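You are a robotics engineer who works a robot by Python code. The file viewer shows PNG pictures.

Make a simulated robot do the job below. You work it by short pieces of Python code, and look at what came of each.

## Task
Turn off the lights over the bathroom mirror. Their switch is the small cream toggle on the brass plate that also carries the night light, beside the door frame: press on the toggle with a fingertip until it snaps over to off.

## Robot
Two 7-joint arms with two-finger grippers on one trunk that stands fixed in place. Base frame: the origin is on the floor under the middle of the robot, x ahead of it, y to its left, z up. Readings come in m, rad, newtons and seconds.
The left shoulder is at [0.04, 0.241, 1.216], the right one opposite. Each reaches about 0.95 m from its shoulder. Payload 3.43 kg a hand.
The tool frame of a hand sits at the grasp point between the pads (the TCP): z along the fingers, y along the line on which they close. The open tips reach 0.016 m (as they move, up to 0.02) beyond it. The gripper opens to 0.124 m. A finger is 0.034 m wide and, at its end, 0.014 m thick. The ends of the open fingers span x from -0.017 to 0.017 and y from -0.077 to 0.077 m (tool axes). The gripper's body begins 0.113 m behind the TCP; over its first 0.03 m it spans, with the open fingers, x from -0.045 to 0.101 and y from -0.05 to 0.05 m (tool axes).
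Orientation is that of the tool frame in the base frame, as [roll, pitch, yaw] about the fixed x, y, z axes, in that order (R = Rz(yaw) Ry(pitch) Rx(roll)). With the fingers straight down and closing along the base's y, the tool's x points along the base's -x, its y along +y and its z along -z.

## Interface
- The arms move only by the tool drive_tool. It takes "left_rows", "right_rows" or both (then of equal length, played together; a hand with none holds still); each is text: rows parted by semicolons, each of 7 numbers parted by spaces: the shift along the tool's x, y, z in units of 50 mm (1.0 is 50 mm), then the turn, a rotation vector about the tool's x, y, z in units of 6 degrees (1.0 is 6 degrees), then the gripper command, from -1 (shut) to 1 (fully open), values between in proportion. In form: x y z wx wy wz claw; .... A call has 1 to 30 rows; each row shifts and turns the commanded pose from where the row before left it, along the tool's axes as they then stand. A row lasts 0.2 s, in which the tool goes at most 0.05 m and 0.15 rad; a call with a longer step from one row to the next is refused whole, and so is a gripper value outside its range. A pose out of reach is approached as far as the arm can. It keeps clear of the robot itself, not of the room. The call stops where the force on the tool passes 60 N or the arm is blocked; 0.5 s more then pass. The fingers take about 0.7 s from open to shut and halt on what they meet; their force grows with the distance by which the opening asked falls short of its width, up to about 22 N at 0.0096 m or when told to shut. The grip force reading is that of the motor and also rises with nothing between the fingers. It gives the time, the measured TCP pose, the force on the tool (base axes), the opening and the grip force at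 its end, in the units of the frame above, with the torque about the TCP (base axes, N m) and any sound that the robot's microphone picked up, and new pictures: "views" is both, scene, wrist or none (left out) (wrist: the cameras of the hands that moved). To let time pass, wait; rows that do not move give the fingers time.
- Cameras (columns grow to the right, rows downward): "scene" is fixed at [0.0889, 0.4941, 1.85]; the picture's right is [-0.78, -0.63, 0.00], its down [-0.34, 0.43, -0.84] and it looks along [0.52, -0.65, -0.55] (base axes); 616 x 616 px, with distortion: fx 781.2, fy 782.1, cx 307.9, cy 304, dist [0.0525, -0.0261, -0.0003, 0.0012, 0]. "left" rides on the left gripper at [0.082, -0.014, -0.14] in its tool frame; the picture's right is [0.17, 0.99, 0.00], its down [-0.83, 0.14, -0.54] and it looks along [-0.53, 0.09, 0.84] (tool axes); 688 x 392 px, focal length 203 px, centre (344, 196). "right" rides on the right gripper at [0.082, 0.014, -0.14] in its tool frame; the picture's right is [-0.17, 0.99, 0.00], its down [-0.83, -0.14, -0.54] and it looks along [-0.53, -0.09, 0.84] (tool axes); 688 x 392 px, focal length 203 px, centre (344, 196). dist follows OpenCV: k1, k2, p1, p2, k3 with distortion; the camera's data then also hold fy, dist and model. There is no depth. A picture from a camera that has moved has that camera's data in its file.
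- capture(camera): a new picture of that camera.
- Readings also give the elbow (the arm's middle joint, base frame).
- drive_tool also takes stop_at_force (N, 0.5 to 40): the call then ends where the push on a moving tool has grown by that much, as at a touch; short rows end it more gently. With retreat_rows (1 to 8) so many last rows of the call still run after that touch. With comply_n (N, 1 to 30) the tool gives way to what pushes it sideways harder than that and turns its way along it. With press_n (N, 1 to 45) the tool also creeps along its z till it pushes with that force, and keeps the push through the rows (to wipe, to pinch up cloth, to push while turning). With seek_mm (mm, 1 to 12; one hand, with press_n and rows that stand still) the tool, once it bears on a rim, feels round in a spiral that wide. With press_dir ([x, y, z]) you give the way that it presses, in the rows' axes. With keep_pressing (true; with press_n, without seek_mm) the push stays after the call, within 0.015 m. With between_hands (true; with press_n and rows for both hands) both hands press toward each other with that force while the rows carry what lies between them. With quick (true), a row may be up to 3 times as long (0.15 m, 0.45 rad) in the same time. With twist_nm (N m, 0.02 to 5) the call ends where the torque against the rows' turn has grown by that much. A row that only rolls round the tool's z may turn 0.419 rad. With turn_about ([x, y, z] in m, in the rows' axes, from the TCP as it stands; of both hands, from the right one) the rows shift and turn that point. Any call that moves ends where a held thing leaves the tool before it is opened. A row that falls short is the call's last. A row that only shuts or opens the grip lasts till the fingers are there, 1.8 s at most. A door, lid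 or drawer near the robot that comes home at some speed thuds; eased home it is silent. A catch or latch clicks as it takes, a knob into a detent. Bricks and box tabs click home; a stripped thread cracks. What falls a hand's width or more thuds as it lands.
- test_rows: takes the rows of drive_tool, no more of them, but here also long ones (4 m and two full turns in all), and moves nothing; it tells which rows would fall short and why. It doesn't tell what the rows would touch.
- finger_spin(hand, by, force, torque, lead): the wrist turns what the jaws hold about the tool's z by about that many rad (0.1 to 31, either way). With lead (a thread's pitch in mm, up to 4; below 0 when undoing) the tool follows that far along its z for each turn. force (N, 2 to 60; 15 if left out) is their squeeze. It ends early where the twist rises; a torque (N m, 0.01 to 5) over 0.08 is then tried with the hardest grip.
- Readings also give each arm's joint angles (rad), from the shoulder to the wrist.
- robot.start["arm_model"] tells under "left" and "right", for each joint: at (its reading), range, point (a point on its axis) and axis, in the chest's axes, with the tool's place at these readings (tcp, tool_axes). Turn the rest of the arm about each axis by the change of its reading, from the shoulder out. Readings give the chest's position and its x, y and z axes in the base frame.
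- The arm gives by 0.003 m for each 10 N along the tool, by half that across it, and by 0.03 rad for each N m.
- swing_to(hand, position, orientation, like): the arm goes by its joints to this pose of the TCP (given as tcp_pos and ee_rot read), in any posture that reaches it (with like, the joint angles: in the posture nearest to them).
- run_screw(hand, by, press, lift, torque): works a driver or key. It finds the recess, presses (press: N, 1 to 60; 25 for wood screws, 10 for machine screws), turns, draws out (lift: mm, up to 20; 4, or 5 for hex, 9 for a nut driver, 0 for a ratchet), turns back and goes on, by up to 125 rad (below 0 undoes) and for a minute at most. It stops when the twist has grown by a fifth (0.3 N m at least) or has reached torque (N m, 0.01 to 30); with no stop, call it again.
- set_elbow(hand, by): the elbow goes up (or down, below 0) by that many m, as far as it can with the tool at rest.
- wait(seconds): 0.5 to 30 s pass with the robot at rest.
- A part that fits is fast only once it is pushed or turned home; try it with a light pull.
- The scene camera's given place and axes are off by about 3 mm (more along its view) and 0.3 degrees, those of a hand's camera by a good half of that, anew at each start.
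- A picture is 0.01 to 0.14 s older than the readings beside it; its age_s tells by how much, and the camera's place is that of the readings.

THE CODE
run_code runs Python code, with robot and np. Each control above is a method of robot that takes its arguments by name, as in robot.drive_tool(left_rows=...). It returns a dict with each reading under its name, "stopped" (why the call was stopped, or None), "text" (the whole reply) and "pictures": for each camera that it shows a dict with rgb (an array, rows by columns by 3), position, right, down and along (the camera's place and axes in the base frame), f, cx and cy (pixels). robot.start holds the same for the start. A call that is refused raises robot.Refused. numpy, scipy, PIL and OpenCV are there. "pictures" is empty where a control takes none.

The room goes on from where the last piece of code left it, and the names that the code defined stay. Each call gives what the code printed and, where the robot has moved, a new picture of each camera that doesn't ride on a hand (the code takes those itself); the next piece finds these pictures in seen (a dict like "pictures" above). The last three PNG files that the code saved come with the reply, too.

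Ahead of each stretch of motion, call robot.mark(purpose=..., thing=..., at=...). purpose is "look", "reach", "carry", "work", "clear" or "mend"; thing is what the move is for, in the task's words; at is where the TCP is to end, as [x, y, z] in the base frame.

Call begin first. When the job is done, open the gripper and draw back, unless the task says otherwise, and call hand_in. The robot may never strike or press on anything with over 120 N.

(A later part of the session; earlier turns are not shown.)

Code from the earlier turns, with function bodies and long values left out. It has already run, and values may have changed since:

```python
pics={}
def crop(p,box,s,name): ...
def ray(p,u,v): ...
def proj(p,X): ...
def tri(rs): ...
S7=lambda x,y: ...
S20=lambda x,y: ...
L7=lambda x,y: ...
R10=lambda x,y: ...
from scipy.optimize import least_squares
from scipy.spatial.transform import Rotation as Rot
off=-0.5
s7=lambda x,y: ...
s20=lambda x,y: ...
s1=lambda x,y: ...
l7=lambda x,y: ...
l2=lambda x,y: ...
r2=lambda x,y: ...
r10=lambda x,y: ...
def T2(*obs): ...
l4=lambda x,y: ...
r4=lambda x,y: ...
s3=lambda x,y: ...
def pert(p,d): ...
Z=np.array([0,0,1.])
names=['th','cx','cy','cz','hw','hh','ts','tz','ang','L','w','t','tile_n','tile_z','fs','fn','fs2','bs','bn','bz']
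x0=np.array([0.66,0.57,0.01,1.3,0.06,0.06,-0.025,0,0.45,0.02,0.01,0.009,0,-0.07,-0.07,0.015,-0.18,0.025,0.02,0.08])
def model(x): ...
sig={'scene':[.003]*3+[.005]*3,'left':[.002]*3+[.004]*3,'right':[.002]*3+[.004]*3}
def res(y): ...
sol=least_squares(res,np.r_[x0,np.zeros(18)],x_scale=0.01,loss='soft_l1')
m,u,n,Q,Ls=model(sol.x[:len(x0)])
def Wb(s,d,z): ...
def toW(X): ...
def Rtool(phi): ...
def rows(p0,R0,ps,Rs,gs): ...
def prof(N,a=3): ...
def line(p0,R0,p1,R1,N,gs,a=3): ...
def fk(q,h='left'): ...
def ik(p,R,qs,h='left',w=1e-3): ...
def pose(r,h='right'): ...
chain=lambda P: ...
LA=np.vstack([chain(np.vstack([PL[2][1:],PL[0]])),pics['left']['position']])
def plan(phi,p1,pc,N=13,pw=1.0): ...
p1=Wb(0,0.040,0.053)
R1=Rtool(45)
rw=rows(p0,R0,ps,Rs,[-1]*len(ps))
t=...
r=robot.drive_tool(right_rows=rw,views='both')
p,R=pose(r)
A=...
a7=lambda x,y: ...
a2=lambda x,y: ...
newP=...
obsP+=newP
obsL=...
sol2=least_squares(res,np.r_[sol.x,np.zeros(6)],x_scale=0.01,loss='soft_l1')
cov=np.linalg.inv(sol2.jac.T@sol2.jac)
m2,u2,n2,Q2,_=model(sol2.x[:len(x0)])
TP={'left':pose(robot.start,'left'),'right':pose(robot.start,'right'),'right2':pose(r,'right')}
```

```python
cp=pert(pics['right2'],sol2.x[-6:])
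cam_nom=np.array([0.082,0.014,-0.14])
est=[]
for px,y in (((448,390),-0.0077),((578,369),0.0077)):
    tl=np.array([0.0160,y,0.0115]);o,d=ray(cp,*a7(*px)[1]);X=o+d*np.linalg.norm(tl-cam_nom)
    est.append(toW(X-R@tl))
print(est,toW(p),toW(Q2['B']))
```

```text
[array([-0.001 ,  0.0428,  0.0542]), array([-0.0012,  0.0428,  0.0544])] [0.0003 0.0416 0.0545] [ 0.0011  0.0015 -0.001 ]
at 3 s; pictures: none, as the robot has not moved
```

```python
dz=[(-.003,-.001),(-.007,-.004),(-.011,-.007),(-.0145,-.0105),(-.017,-.015),(-.018,-.020),(-.018,-.025),(-.018,-.030),(-.018,-.034),(-.018,-.038),(-.018,-.041)]
ps=[p+u*min(0.001,0.00025*(i+1))+n*d+Z*z for i,(d,z) in enumerate(dz)]
rw=rows(p,R,ps,[R]*len(ps),[-1]*len(ps))
robot.mark(purpose='work',thing='cream toggle on the brass plate',at=[float(v) for v in ps[-1]])
r=robot.drive_tool(right_rows=rw,stop_at_force=10,views='both');print(r['text'])
p2,R2=pose(r);print(toW(p2))
Bp={'right':r['pictures']['right'],'scene':r['pictures']['scene'],'left':robot.capture(camera='left')['pictures']['left']}
crop(Bp['right'],(0,0,688,392),2,'r.png');crop(Bp['right'],(270,110,420,250),7,'r2.png');crop(Bp['left'],(0,0,688,392),2,'l.png')
print({k:(A[k]['rgb'].mean(),Bp[k]['rgb'].mean()) for k in A})
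```

```text
t: 5.7
left_tcp_pos: [0.5024, 0.2643, 1.4562]
left_ee_rot: [-3.141, 0.001, -3.001]
left_wrist_force: [1.4, -1.5, -0.4]
left_ft_torque: [-0.01, -0.04, -0.04]
left_grip_width: 0.1242
left_finger_force: 0.0
left_joint angles: [2.644, -0.23, 2.365, 0.784, -0.705, 2.84, 1.639]
left_elbow: [0.2318, 0.179, 1.5234]
right_tcp_pos: [0.5462, 0.0121, 1.3146]
right_ee_rot: [-2.355, 0.002, -2.424]
right_wrist_force: [1.2, 0.0, 0.1]
right_ft_torque: [0.0, -0.01, -0.01]
right_grip_width: 0.0
right_finger_force: 20.6
right_joint angles: [2.517, -0.195, -2.07, 1.201, -1.955, 2.168, 2.712]
right_elbow: [0.2589, -0.1426, 1.4941]
right joints allow a turn about the tool's z of: [0.349, -5.76]
chest position: [0.001, 0.0007, 1.2157]
chest axes: [[1.0, 0.0, 0.0], [0.0, 1.0, 0.0], [0.0, 0.0, 1.0]]
heard: click
[0.0016 0.0225 0.0116]
{'right': (np.float64(124.35862477258345), np.float64(68.26935141789274)), 'scene': (np.float64(103.86347912098724), np.float64(60.666747484117614)), 'left': (np.float64(107.91585093339661), np.float64(63.4047557249644))}
at 6 s; pictures: scene, r.png, r2.png, l.png
```

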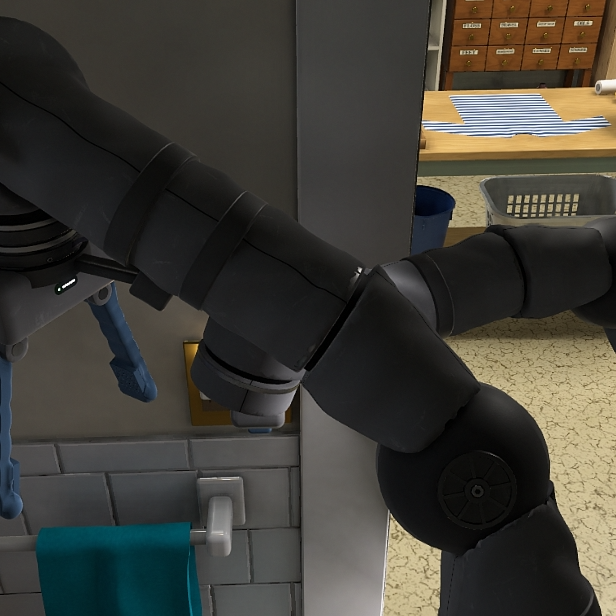

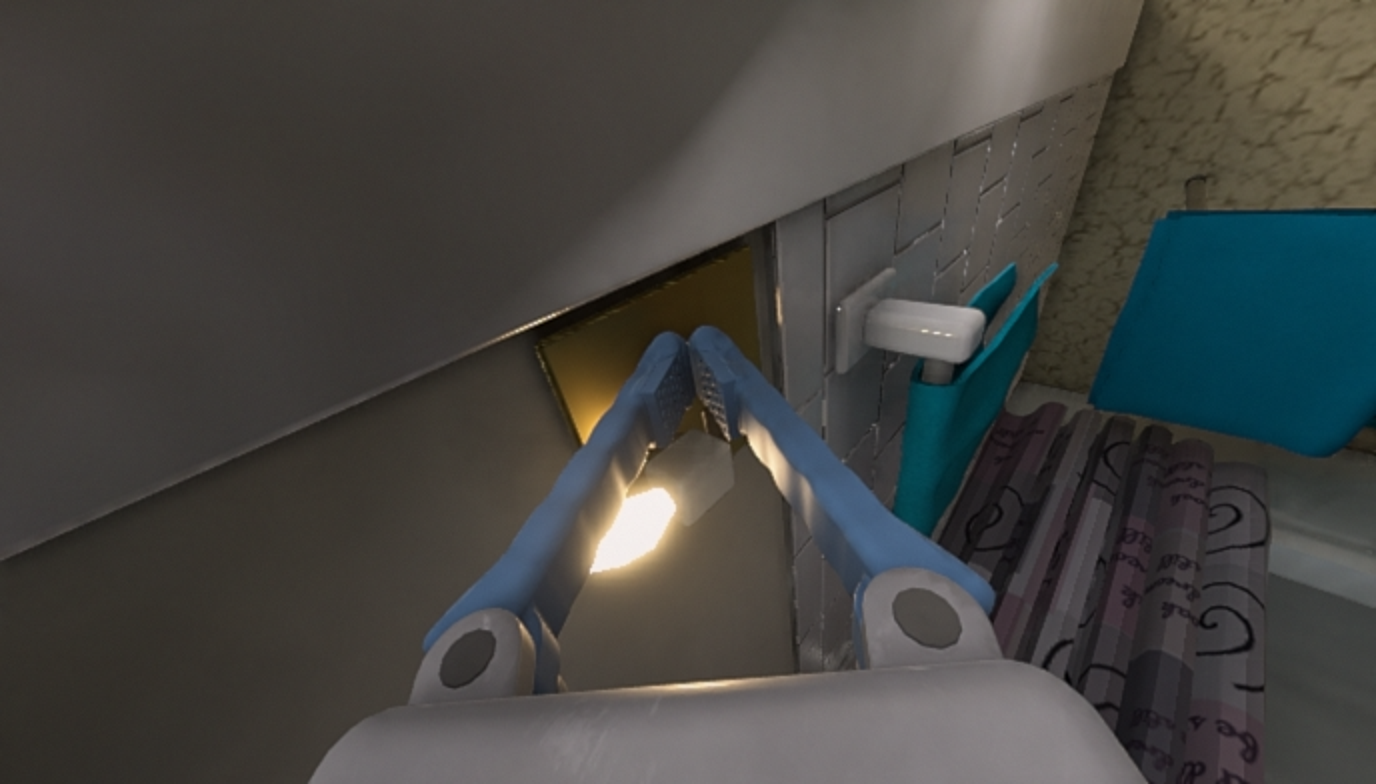

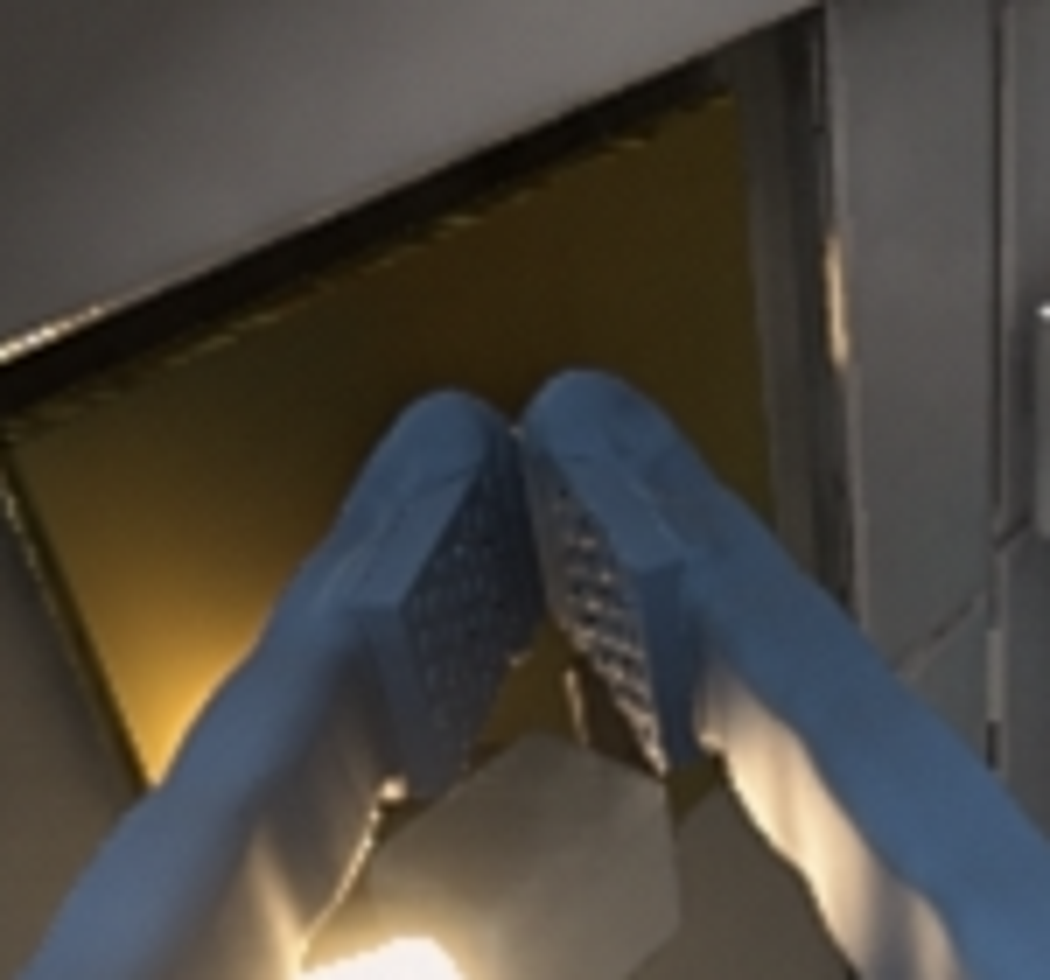

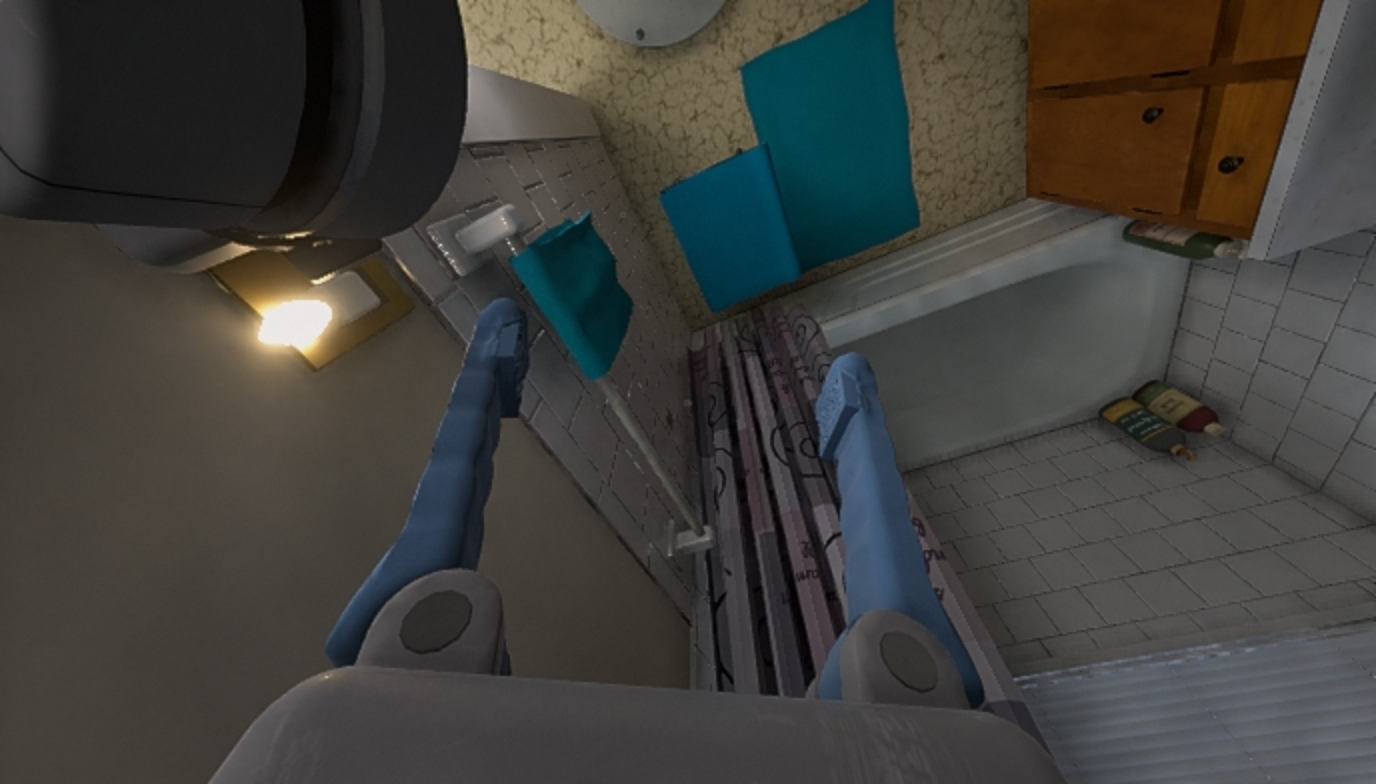

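```python
pe=Wb(-0.03,0.14,0.0);pc=Wb(0,0.06,0.035);Re=Rtool(15);N=8
f=prof(N);w=Rot.from_matrix(R2.T@Re).as_rotvec()
ps=[(1-t)**2*p2+2*t*(1-t)*pc+t*t*pe for t in f];Rs=[R2@Rot.from_rotvec(w*t).as_matrix() for t in f]
gs=[-1,-1,-1,-0.6,0,0.6,1,1]
q=np.array(r['right_joint angles']);dm=[]
for pp,RR,g in zip(ps,Rs,gs):
    q,e=ik(pp,RR,q,'right');F=fk(q,'right');RA=chain(np.vstack([F[2][1:],F[0]]));dm.append(np.linalg.norm(RA[:,None]-LA[None],axis=2).min())
    print(toW(pp),toW(pp+RR@np.array([0,-0.015-0.031*(g+1),0.01])),round(dm[-1],3))
rw=rows(p2,R2,ps,Rs,gs);t=robot.test_rows(right_rows=rw)['text'];print(t)
if t.startswith('every row') and min(dm)>0.108:
    robot.mark(purpose='clear',thing='cream toggle on the brass plate',at=[float(v) for v in pe])
    r=robot.drive_tool(right_rows=rw,views='both');print(r['text'])
    E={'right':r['pictures']['right'],'left':robot.capture(camera='left')['pictures']['left']}
    c=proj(E['right'],Q2['B']).astype(int)
    crop(E['right'],(0,0,688,392),2,'r.png');crop(E['right'],(c[0]-60,c[1]-50,c[0]+60,c[1]+60),8,'r2.png');crop(E['left'],(0,0,688,392),2,'l.png')
    for a in (19,0,-19):print(a,(proj(E['right'],Q2['B']+0.025*(n*np.cos(np.radians(a))+Z*np.sin(np.radians(a))))-c+[60,50])*8)
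```

```text
[0.0013 0.0268 0.014 ] [0.0013 0.0091 0.017 ] 0.142
[0.0003 0.0362 0.0178] [0.0002 0.0183 0.0197] 0.134
[-0.0026  0.0522  0.0207] [-0.0026  0.0342  0.0211] 0.125
[-0.0071  0.0706  0.0204] [-0.0071  0.0419  0.0254] 0.121
[-0.0132  0.0914  0.0168] [-0.0132  0.0455  0.0272] 0.12
[-0.0208  0.1145  0.01  ] [-0.0208  0.0504  0.0228] 0.122
[-0.0268  0.1312  0.0037] [-0.0268  0.0546  0.0162] 0.121
[-0.03  0.14  0.  ] [-0.03    0.063   0.0103] 0.121
every row is in reach
t: 7.7
left_tcp_pos: [0.5024, 0.2644, 1.4562]
left_ee_rot: [-3.141, 0.001, -3.001]
left_wrist_force: [-0.1, -0.9, 0.2]
left_ft_torque: [-0.01, -0.01, 0.01]
left_grip_width: 0.1242
left_finger_force: 0.0
left_joint angles: [2.644, -0.23, 2.365, 0.784, -0.705, 2.84, 1.639]
left_elbow: [0.2318, 0.179, 1.5234]
right_tcp_pos: [0.4456, 0.0785, 1.307]
right_ee_rot: [-2.879, -0.004, -2.42]
right_wrist_force: [0.8, -0.4, -0.1]
right_ft_torque: [0.01, 0.04, -0.01]
right_grip_width: 0.124
right_finger_force: 0.1
right_joint angles: [2.449, -0.089, -1.785, 1.201, -1.689, 2.238, 2.817]
right_elbow: [0.2748, -0.1784, 1.4887]
right joints allow a turn about the tool's z of: [0.175, -5.76]
chest position: [0.001, 0.0008, 1.2157]
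chest axes: [[1.0, 0.0, 0.0], [0.0, 1.0, -0.0001], [0.0, 0.0001, 1.0]]
19 [583.7592 451.0438]
0 [631.169  412.7153]
-19 [659.8398 375.972 ]
at 8 s; pictures: scene, r.png, r2.png, l.png
```

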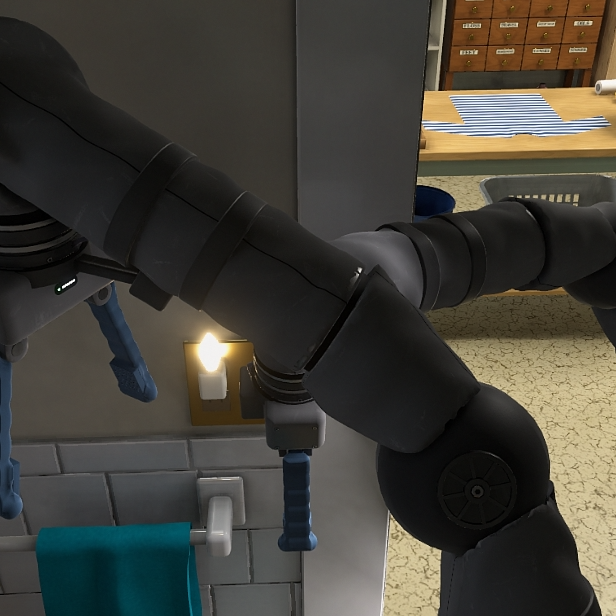

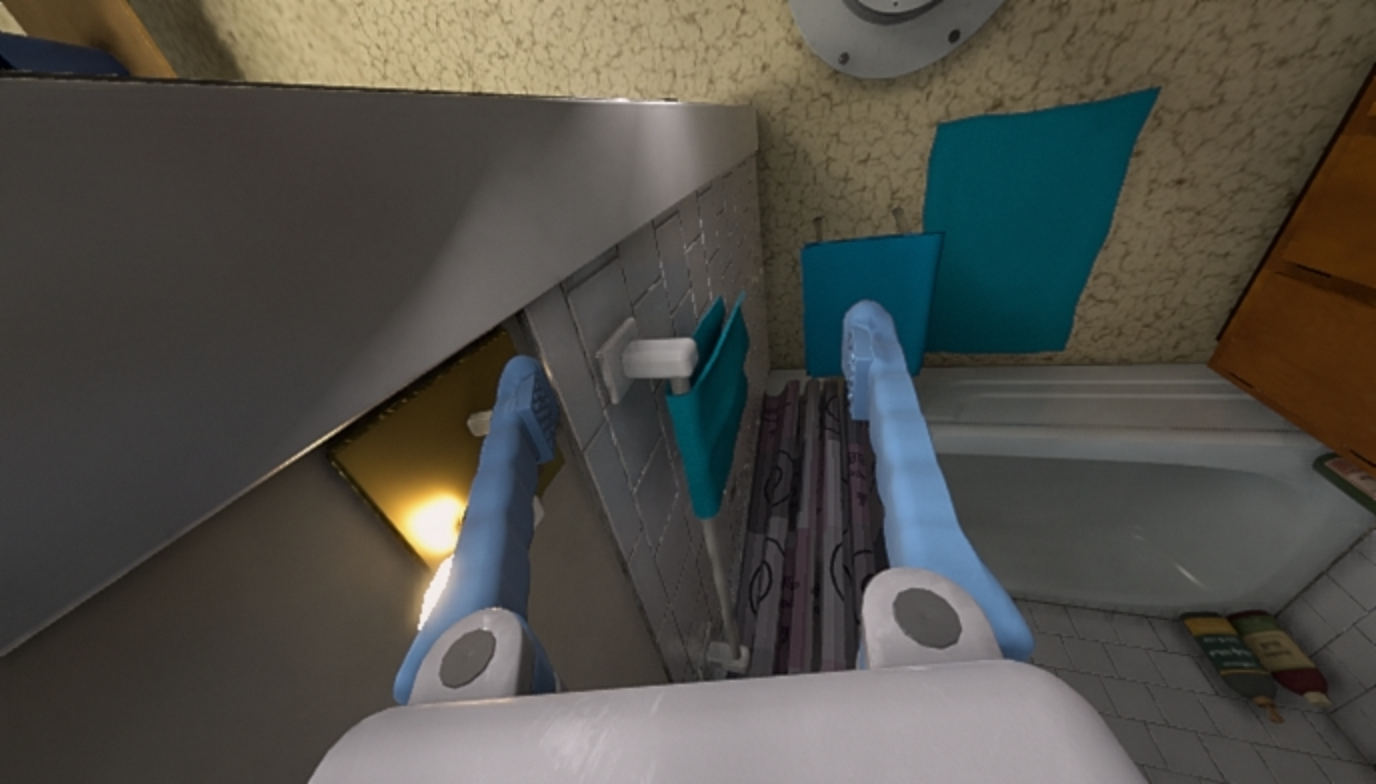

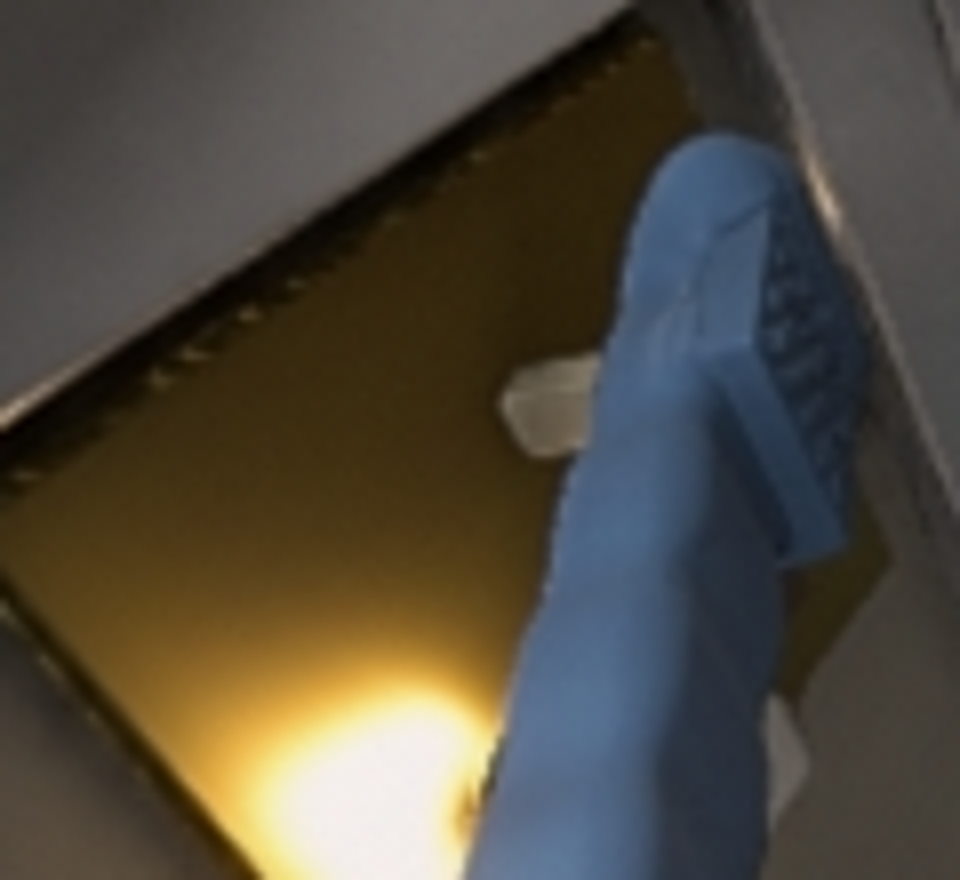

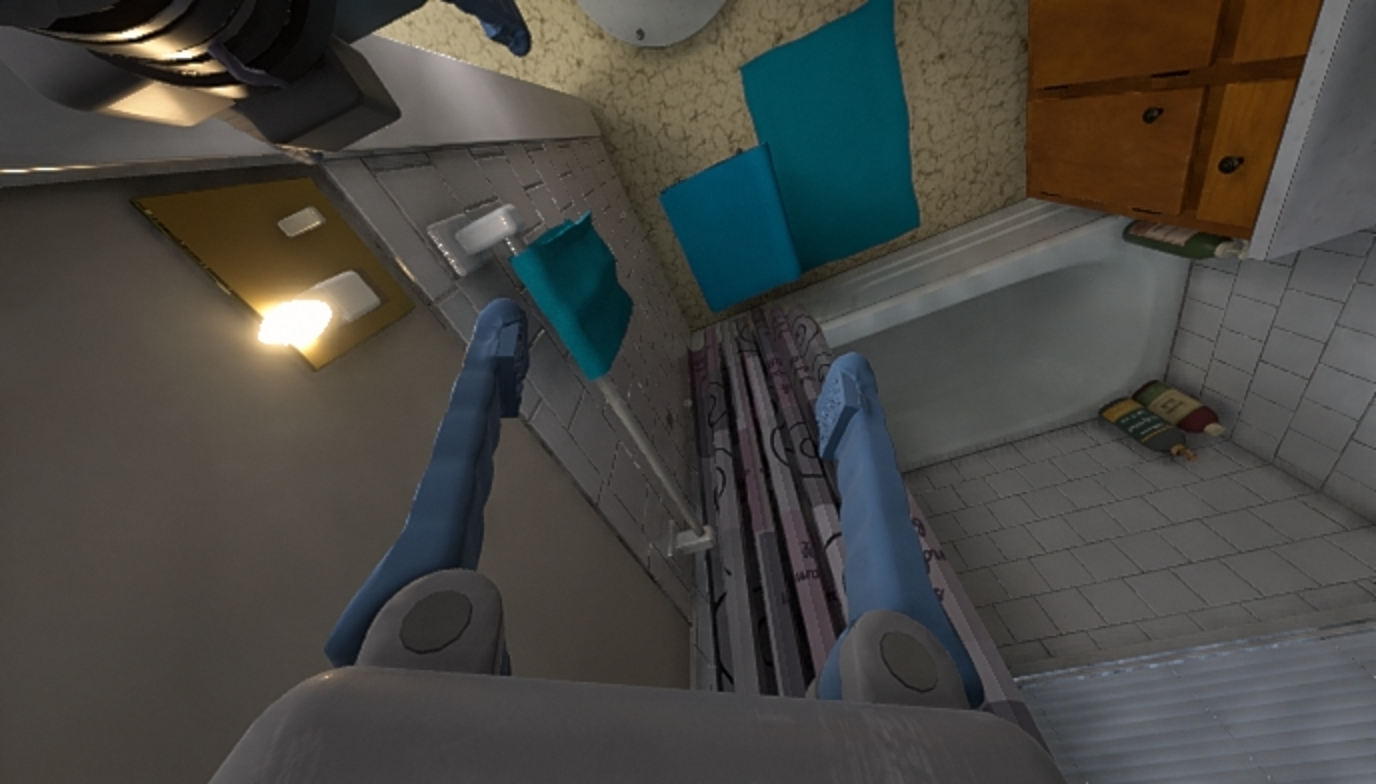

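Request:
hand_in()

```text
Handed in.
```

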